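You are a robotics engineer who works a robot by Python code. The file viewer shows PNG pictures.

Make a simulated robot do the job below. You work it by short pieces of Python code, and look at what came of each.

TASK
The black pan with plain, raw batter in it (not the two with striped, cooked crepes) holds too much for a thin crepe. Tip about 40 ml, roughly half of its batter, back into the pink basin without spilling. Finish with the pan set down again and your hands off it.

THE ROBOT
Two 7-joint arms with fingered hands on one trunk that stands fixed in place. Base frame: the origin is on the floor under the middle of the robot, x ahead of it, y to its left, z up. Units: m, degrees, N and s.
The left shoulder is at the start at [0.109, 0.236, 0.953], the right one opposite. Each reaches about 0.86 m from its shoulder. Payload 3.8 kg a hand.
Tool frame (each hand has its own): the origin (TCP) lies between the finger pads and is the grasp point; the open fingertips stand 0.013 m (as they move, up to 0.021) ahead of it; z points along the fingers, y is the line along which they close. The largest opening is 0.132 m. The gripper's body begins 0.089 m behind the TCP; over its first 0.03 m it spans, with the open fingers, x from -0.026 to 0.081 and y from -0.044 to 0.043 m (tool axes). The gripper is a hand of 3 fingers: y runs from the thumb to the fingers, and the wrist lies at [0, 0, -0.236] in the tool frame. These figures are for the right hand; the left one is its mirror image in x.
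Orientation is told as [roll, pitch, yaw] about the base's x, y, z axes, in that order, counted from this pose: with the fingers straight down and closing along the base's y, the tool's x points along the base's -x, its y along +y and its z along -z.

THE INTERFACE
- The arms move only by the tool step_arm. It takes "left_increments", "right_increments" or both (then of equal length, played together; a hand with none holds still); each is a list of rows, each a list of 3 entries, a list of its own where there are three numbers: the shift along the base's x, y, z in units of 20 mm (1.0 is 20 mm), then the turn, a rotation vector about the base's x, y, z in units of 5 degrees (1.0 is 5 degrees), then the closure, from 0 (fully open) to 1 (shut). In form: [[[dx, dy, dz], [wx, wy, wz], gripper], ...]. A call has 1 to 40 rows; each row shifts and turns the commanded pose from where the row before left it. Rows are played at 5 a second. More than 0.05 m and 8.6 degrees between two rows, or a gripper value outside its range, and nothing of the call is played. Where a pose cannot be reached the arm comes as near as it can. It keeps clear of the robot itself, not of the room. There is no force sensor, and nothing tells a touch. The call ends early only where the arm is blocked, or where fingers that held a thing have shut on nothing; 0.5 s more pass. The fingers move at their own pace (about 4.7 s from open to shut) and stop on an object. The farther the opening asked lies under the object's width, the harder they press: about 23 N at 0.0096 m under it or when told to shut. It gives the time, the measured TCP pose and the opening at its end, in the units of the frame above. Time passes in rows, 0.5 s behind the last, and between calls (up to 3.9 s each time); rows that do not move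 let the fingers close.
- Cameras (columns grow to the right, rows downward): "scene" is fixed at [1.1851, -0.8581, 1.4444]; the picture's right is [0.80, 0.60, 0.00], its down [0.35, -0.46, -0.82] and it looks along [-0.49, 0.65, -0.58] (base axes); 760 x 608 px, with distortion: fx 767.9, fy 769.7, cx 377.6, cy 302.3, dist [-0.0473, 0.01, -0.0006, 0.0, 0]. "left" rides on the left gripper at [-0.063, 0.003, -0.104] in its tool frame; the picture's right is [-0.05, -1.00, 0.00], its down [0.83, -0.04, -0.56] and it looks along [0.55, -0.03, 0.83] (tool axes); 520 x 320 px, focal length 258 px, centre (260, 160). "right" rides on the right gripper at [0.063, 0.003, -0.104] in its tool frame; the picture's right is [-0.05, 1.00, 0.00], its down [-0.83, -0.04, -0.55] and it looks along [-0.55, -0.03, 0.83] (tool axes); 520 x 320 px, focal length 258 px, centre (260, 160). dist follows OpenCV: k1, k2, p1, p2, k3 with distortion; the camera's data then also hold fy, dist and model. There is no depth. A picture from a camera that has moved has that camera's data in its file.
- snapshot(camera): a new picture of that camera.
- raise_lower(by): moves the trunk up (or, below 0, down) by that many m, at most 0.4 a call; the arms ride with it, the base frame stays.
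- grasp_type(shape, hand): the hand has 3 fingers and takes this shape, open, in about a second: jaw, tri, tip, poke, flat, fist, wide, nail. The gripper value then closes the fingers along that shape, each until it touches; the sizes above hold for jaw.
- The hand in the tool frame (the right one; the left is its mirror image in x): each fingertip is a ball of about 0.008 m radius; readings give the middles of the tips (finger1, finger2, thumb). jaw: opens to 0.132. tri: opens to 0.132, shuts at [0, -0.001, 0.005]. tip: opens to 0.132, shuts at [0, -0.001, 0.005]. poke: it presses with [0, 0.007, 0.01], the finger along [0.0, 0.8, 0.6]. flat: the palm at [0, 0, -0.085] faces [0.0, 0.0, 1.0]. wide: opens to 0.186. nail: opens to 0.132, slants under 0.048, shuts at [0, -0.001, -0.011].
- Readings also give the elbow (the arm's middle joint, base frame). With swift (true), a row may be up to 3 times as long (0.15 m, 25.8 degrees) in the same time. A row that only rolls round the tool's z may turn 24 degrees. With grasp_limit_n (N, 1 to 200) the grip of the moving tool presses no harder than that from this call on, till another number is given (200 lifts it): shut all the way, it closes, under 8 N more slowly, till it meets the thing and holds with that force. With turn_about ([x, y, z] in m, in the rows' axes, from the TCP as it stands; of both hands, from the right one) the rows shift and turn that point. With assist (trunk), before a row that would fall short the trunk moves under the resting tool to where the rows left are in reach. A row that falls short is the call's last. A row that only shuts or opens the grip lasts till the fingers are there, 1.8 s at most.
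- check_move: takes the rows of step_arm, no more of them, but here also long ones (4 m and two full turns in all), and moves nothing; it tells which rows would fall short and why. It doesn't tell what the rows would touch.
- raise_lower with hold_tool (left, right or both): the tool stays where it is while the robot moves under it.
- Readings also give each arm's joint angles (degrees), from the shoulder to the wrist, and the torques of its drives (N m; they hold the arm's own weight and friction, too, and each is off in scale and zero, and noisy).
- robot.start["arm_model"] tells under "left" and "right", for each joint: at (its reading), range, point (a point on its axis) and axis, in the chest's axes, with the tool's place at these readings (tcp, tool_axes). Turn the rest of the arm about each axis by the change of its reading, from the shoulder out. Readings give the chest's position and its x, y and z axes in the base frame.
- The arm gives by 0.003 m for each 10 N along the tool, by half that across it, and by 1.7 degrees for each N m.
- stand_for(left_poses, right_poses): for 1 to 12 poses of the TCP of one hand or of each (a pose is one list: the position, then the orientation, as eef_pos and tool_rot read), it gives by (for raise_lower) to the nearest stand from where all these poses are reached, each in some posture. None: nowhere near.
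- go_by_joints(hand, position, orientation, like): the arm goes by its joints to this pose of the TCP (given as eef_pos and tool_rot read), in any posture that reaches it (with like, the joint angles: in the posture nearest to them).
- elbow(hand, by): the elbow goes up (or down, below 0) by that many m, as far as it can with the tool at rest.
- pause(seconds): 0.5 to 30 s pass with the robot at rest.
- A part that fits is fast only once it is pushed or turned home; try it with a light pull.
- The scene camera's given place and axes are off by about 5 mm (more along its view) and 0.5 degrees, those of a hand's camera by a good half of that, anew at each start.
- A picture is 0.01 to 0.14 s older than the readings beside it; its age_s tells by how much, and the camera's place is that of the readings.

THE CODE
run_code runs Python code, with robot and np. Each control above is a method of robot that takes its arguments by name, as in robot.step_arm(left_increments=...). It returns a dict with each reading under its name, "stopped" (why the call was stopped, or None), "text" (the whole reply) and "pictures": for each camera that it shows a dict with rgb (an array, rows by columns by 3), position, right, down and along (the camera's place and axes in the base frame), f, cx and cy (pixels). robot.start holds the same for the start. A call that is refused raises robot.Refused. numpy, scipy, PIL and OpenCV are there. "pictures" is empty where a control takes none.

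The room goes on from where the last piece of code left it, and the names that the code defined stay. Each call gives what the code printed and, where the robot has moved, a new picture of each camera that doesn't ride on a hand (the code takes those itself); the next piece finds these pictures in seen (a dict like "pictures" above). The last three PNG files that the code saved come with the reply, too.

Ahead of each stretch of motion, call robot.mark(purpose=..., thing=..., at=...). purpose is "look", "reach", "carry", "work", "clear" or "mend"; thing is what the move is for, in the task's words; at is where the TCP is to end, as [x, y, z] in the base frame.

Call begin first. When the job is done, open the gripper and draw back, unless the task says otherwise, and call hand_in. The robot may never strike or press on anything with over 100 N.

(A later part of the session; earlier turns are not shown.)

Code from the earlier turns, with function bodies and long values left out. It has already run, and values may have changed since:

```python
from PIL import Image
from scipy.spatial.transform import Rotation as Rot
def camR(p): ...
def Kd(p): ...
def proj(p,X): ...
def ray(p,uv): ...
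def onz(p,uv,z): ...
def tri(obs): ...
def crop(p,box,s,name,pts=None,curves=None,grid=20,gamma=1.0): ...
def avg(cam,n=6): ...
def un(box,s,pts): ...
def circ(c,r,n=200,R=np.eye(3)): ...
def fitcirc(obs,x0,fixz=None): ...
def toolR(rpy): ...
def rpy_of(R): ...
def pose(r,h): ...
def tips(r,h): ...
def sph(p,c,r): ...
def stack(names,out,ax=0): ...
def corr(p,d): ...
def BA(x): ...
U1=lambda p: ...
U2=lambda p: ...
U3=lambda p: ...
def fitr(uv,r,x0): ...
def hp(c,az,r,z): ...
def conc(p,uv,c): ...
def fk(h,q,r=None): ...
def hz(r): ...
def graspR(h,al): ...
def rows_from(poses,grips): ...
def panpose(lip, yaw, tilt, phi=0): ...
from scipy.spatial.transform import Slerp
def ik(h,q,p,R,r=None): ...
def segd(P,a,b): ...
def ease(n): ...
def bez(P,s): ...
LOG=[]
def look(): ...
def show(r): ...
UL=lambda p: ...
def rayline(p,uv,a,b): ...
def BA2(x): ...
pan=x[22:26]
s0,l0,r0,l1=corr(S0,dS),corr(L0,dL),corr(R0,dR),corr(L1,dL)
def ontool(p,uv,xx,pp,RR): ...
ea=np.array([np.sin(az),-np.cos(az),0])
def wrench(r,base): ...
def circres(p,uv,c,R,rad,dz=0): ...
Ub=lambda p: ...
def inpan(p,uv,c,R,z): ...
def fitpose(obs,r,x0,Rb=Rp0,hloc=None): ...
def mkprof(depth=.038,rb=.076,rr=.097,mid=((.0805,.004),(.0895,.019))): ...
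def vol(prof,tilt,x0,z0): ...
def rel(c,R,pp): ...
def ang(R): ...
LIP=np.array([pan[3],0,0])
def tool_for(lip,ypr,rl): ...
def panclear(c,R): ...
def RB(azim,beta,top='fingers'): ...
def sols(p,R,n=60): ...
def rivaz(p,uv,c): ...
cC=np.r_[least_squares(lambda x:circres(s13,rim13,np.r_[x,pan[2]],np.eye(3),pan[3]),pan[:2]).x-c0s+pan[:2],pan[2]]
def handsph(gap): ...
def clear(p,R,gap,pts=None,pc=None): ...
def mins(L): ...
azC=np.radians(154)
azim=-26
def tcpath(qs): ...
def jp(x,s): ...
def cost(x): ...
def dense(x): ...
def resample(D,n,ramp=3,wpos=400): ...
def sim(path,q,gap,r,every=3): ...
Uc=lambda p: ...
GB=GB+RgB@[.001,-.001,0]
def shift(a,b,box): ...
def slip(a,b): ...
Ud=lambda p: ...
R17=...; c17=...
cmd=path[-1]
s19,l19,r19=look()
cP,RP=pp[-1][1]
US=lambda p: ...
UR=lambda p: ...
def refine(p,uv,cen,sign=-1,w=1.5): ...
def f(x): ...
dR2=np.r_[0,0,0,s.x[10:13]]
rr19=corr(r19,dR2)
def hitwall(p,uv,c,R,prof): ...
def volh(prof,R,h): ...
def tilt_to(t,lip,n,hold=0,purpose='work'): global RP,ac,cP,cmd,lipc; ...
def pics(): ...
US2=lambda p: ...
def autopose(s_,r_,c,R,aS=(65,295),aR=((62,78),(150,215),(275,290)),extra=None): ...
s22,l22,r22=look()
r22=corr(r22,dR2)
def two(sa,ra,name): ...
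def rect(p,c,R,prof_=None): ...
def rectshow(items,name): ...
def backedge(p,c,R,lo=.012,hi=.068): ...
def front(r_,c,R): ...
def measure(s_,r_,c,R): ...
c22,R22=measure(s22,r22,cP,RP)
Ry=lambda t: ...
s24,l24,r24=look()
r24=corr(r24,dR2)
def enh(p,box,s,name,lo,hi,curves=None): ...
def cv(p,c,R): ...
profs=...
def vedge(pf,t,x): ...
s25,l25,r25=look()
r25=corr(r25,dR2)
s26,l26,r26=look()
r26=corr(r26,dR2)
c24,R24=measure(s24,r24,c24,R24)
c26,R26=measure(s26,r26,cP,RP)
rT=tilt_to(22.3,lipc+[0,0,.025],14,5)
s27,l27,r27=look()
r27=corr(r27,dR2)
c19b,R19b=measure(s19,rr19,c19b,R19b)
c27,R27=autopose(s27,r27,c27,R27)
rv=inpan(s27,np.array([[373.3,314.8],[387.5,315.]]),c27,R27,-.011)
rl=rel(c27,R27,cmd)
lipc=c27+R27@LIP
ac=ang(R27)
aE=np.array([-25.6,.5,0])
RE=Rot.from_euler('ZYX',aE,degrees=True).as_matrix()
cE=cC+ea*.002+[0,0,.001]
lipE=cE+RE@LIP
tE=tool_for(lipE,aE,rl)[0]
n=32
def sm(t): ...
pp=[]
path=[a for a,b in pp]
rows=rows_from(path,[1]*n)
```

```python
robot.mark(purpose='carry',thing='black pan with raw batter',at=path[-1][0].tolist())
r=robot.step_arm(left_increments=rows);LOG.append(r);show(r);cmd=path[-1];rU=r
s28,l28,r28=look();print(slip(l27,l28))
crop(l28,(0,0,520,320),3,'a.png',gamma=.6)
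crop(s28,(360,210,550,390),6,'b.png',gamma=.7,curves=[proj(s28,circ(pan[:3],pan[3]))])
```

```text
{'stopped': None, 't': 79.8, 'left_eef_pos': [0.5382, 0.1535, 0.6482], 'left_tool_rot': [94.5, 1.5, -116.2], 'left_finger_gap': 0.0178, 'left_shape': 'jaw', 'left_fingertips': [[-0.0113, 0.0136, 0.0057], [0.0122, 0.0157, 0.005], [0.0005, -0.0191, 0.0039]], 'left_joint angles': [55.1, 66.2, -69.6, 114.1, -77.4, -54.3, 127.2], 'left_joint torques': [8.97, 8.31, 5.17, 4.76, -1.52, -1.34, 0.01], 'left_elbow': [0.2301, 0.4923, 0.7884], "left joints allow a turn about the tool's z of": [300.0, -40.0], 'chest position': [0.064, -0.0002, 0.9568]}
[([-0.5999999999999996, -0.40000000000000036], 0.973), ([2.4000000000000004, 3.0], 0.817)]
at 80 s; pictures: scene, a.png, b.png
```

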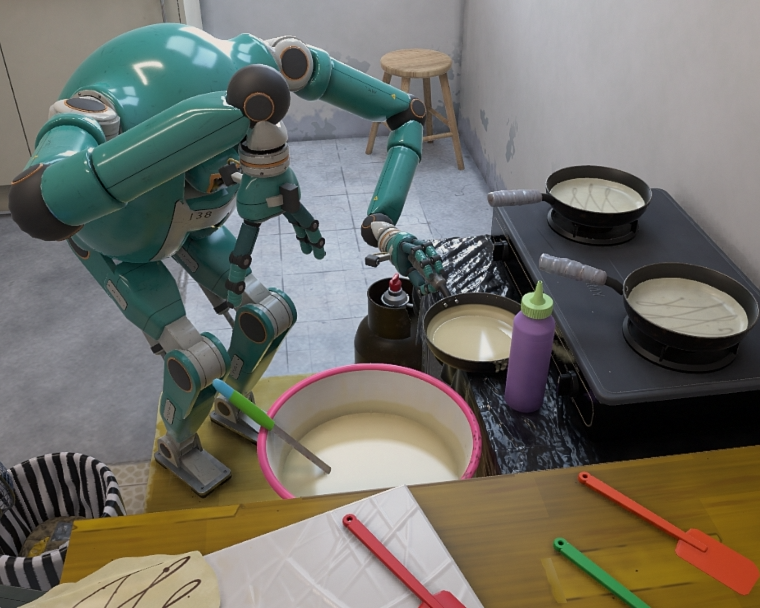

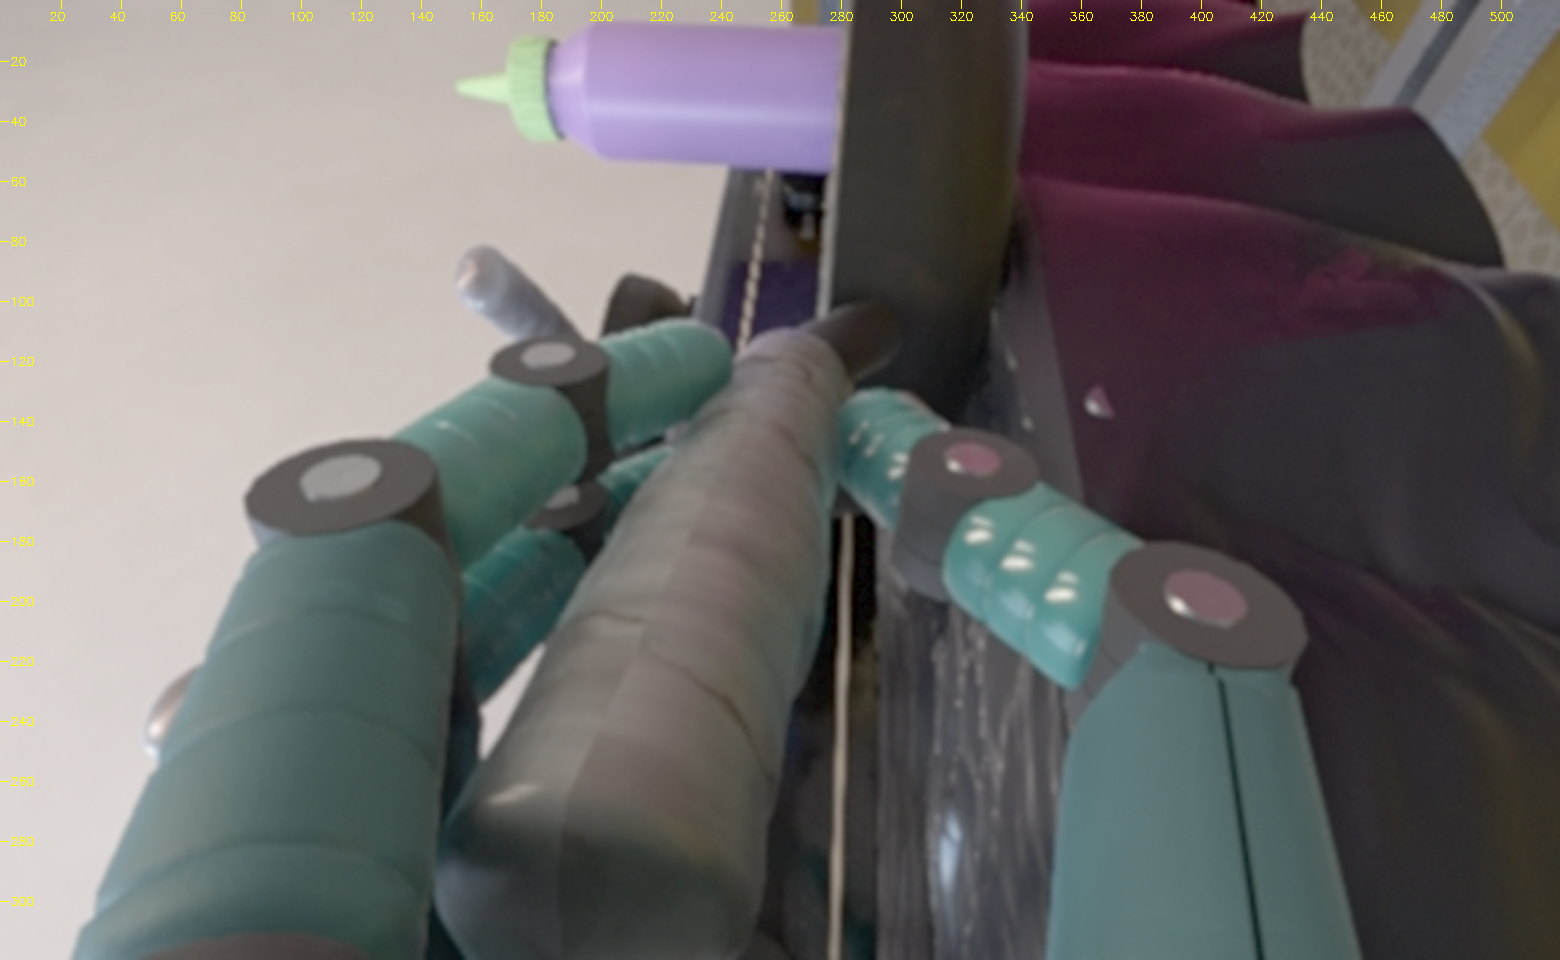

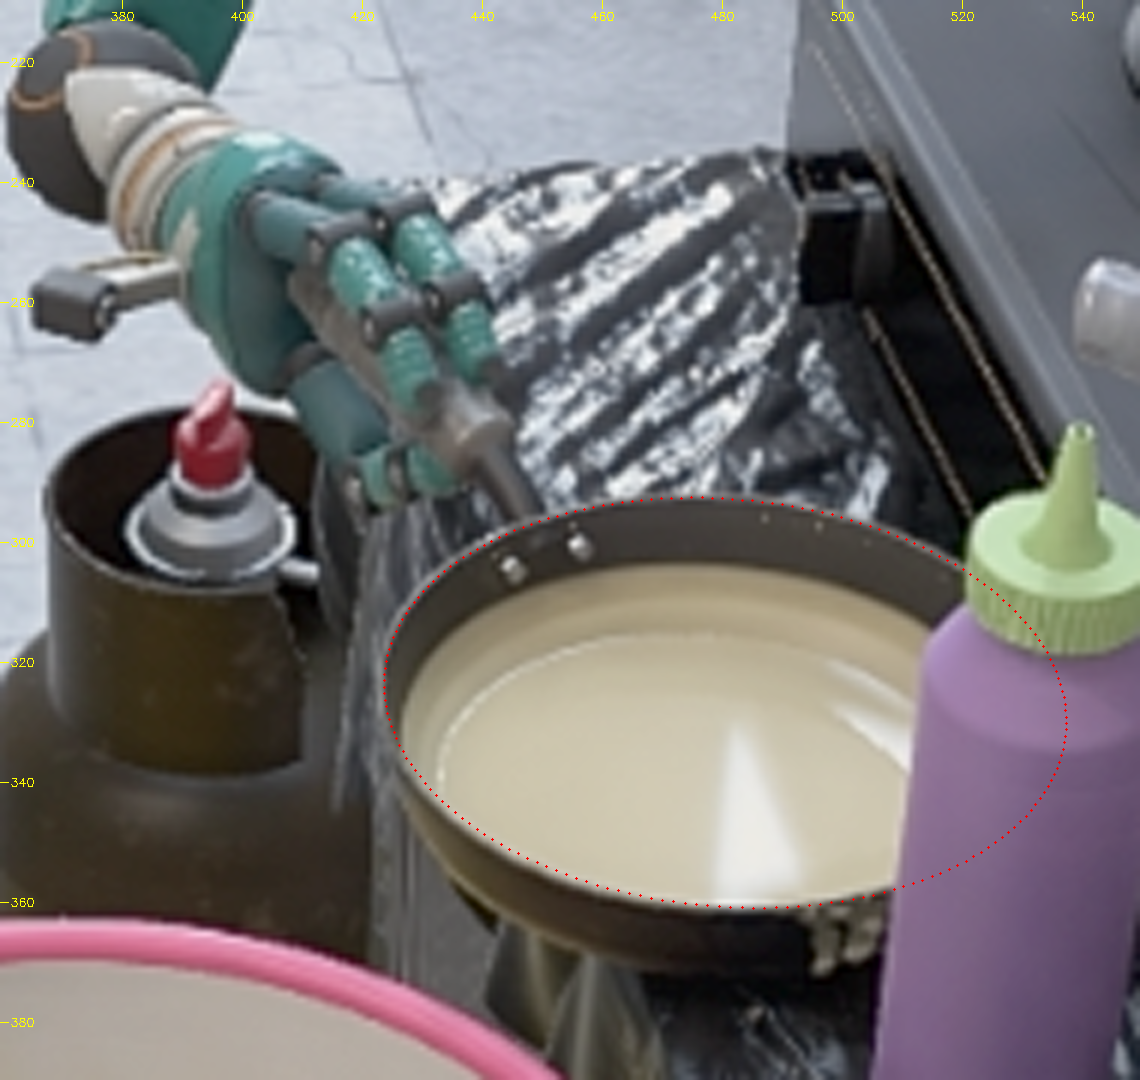

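```python
R1_=RB(azim,-1);p1_=cmd[0]-[0,0,.0005];sl=Slerp([0,1],Rot.from_matrix([cmd[1],R1_]))
path=[(cmd[0]+(p1_-cmd[0])*s,sl(s).as_matrix()) for s in ease(4)]+[(p1_,R1_)]
hd_=np.array([np.cos(azC),np.sin(azC),.09]);pe=p1_+hd_*.16+[0,0,.03]
n=13;sl=Slerp([0,1],Rot.from_matrix([R1_,RB(azim,8)]))
back=[(bez([p1_,p1_+hd_*.08,p1_+hd_*.15,pe],s),sl(s).as_matrix()) for s in ease(n)[1:]]
gp=np.r_[[.05]*4,np.linspace(.055,.095,9)]
print(mins([clear(p,R,g) for (p,R),g in zip(back,gp)]),clear(*back[-1],.095))
rows=rows_from(path+back,[1]*4+[1-.05/.132]+list(1-gp/.132))
ck=robot.check_move(left_increments=rows)['text'];print(ck)
if 'every row is in reach' in ck and mins([clear(p,R,g) for (p,R),g in zip(back,gp)])['h1']>.005:
    robot.mark(purpose='clear',thing='black pan with raw batter',at=pe.tolist())
    r=robot.step_arm(left_increments=rows);LOG.append(r);show(r);cmd=back[-1]
    s29,l29,r29=look()
    crop(l29,(0,0,520,320),3,'a.png',gamma=.6)
    crop(s0,(400,225,580,425),4,'x1.png',gamma=.7);crop(s29,(400,225,580,425),4,'x2.png',gamma=.7);stack(['x1.png','x2.png'],'b.png',1)
    Image.fromarray(np.clip(np.abs(s29['rgb'].astype(int)-s0['rgb'])*3,0,255).astype(np.uint8)).resize((1140,912)).save('c.png')
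```

```text
{'h3': 0.119, 'h2': 0.233, 'h1': 0.009, 'bottle': 0.266, 'ladle': 0.384, 'gas': 0.171, 'table': 0.013, 'stove': 0.116, 'basin': 0.196, 'pan': 0.042, 'rhand': 0.361} {'h3': 0.17, 'h2': 0.355, 'h1': 0.078, 'bottle': 0.416, 'ladle': 0.495, 'gas': 0.202, 'table': 0.073, 'stove': 0.167, 'basin': 0.326, 'pan': 0.206, 'rhand': 0.42}
every row is in reach
left fingertips at the last pose, as now bent (base frame): [[0.396, 0.209, 0.705], [0.406, 0.231, 0.707], [0.396, 0.223, 0.673]]
{'stopped': None, 't': 85.2, 'left_eef_pos': [0.3948, 0.223, 0.6926], 'left_tool_rot': [82.1, 0.2, -116.0], 'left_finger_gap': 0.0926, 'left_shape': 'jaw', 'left_fingertips': [[-0.0122, 0.0548, 0.0054], [0.0118, 0.0549, 0.0057], [0.0001, -0.0564, 0.0035]], 'left_joint angles': [32.1, 92.5, -65.3, 143.8, -76.3, -59.6, 123.6], 'left_joint torques': [3.08, 9.82, 1.11, 4.2, -0.79, -0.35, -0.02], 'left_elbow': [0.1488, 0.5599, 0.9076], "left joints allow a turn about the tool's z of": [290.0, -50.0], 'chest position': [0.0639, -0.0002, 0.9565]}
at 85 s; pictures: scene, a.png, b.png, c.png
```

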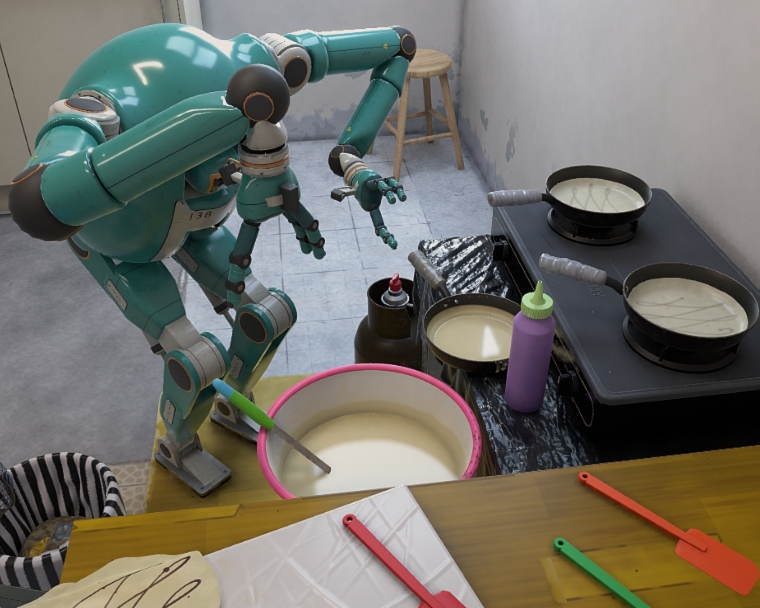

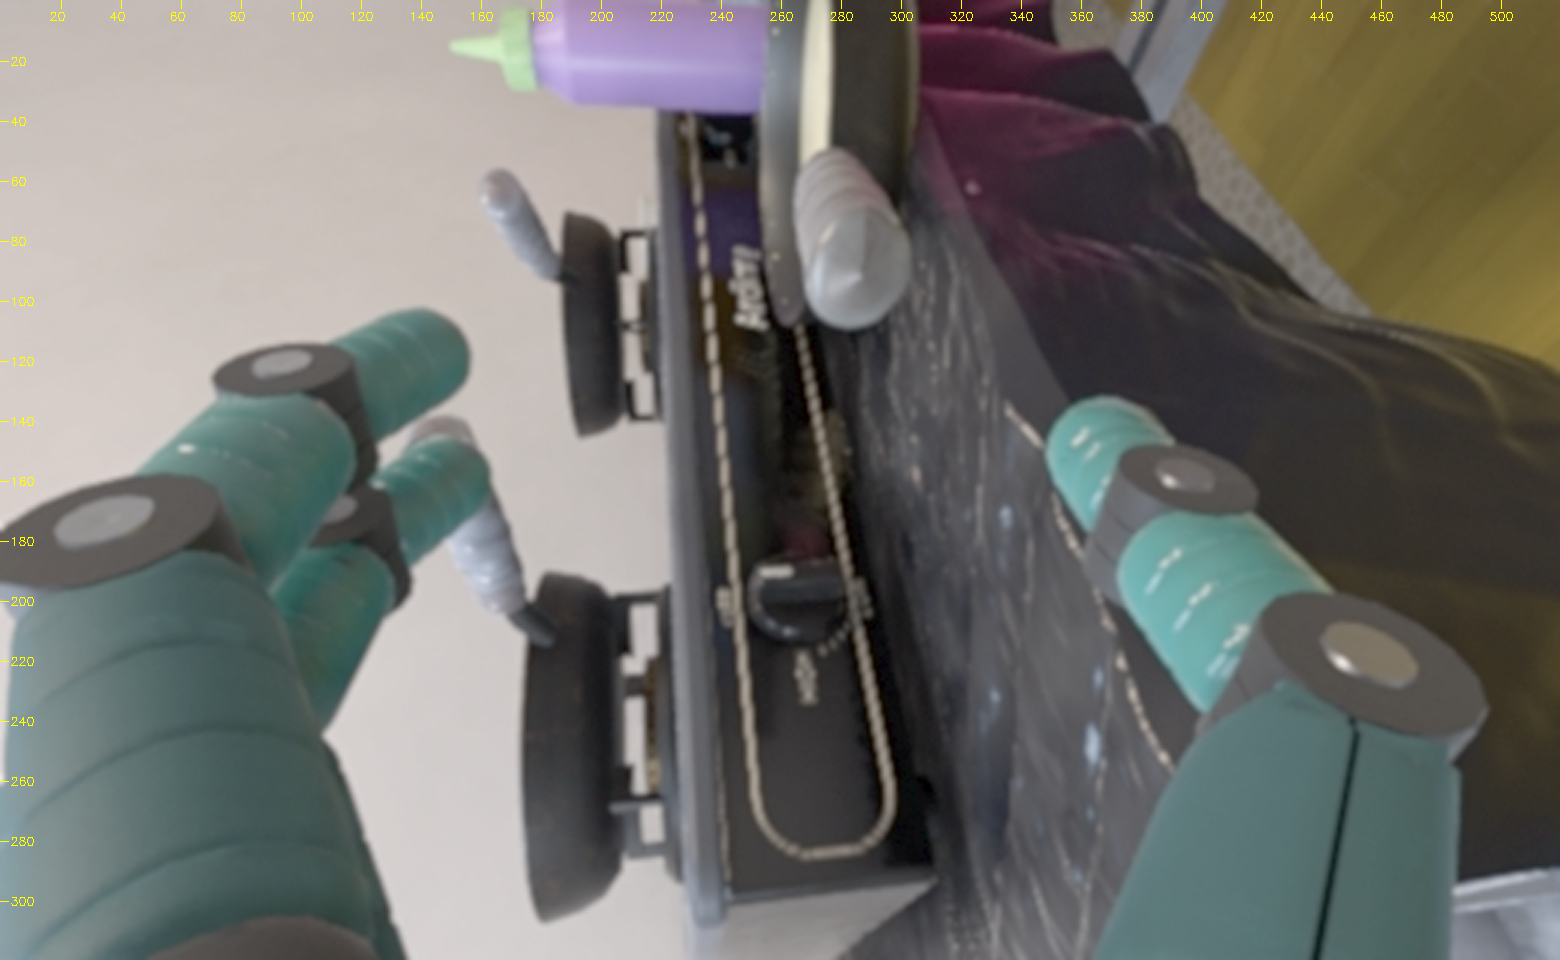

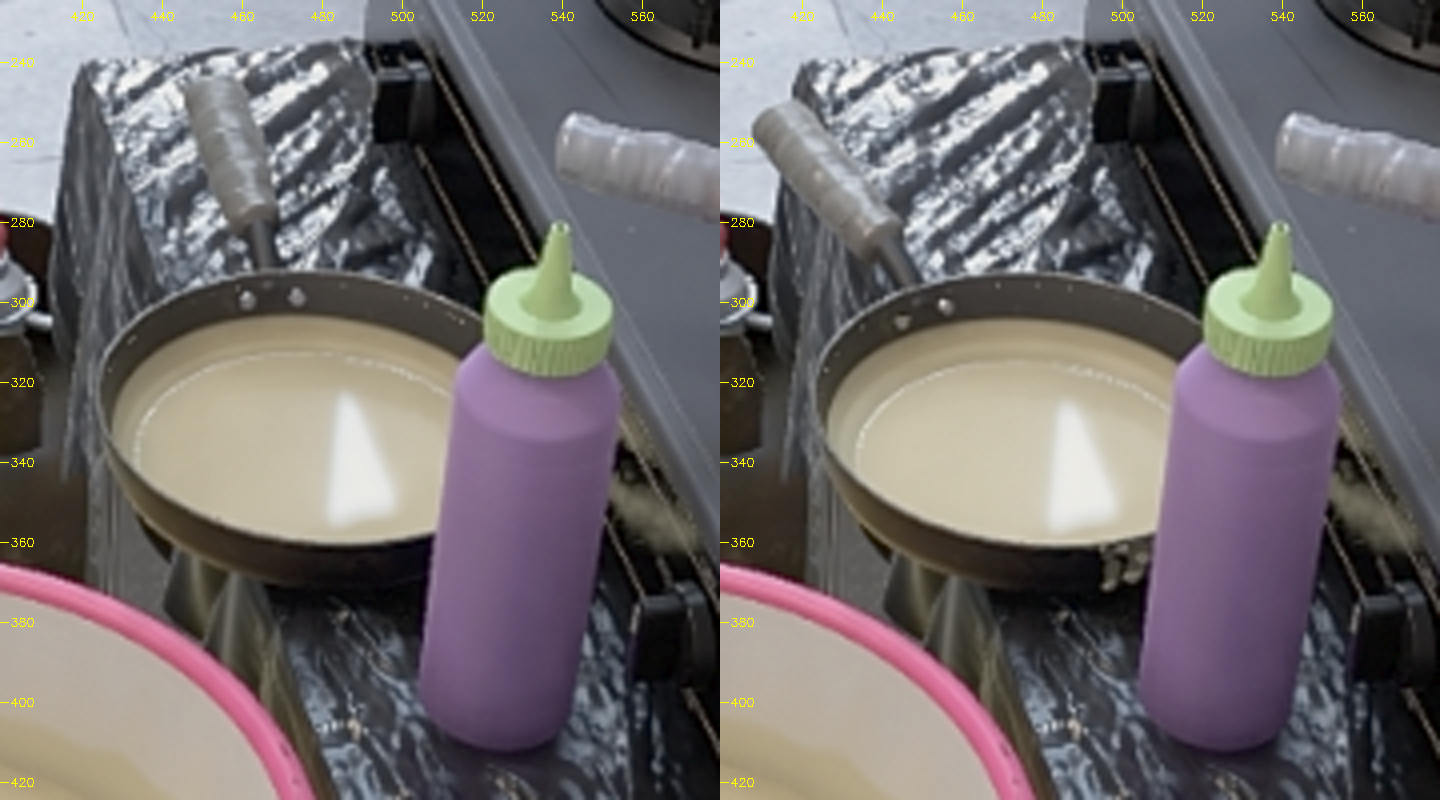

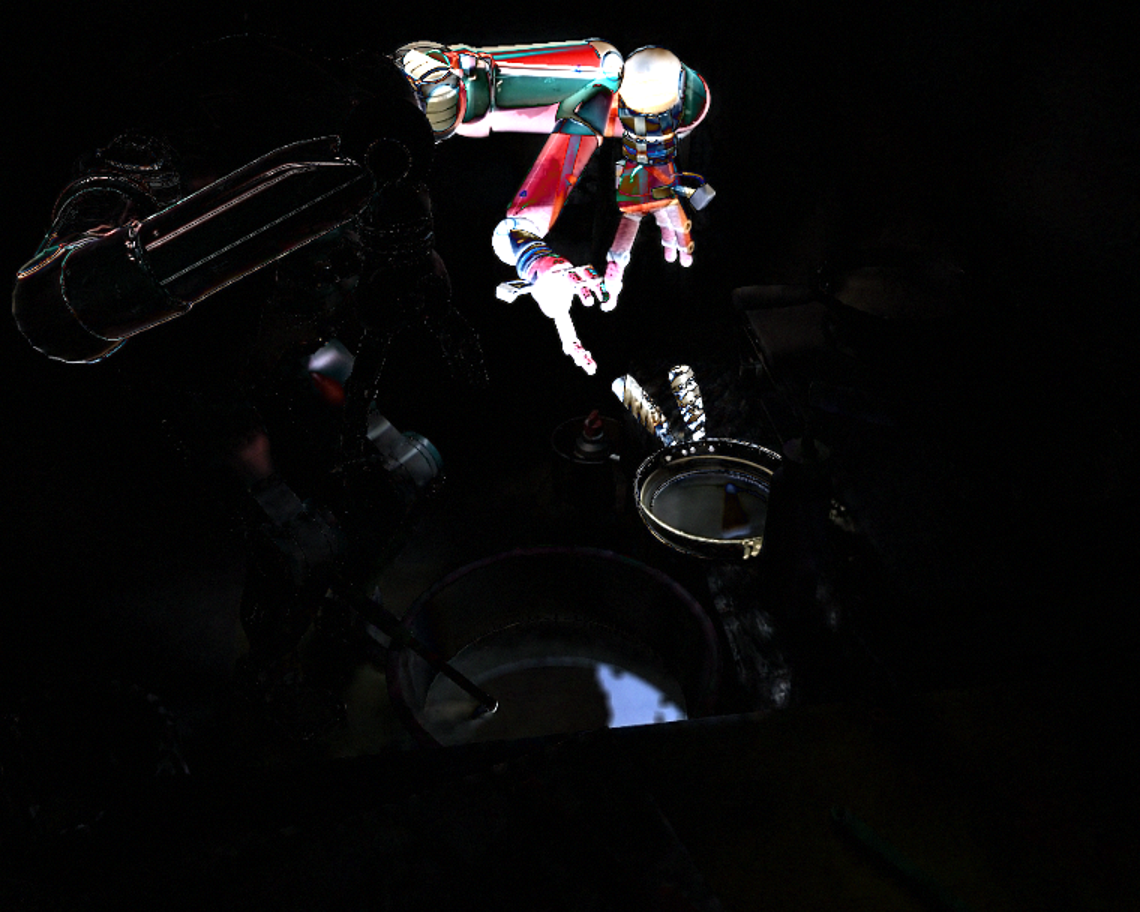

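Request:
hand_in()

```text
Handed in.
```

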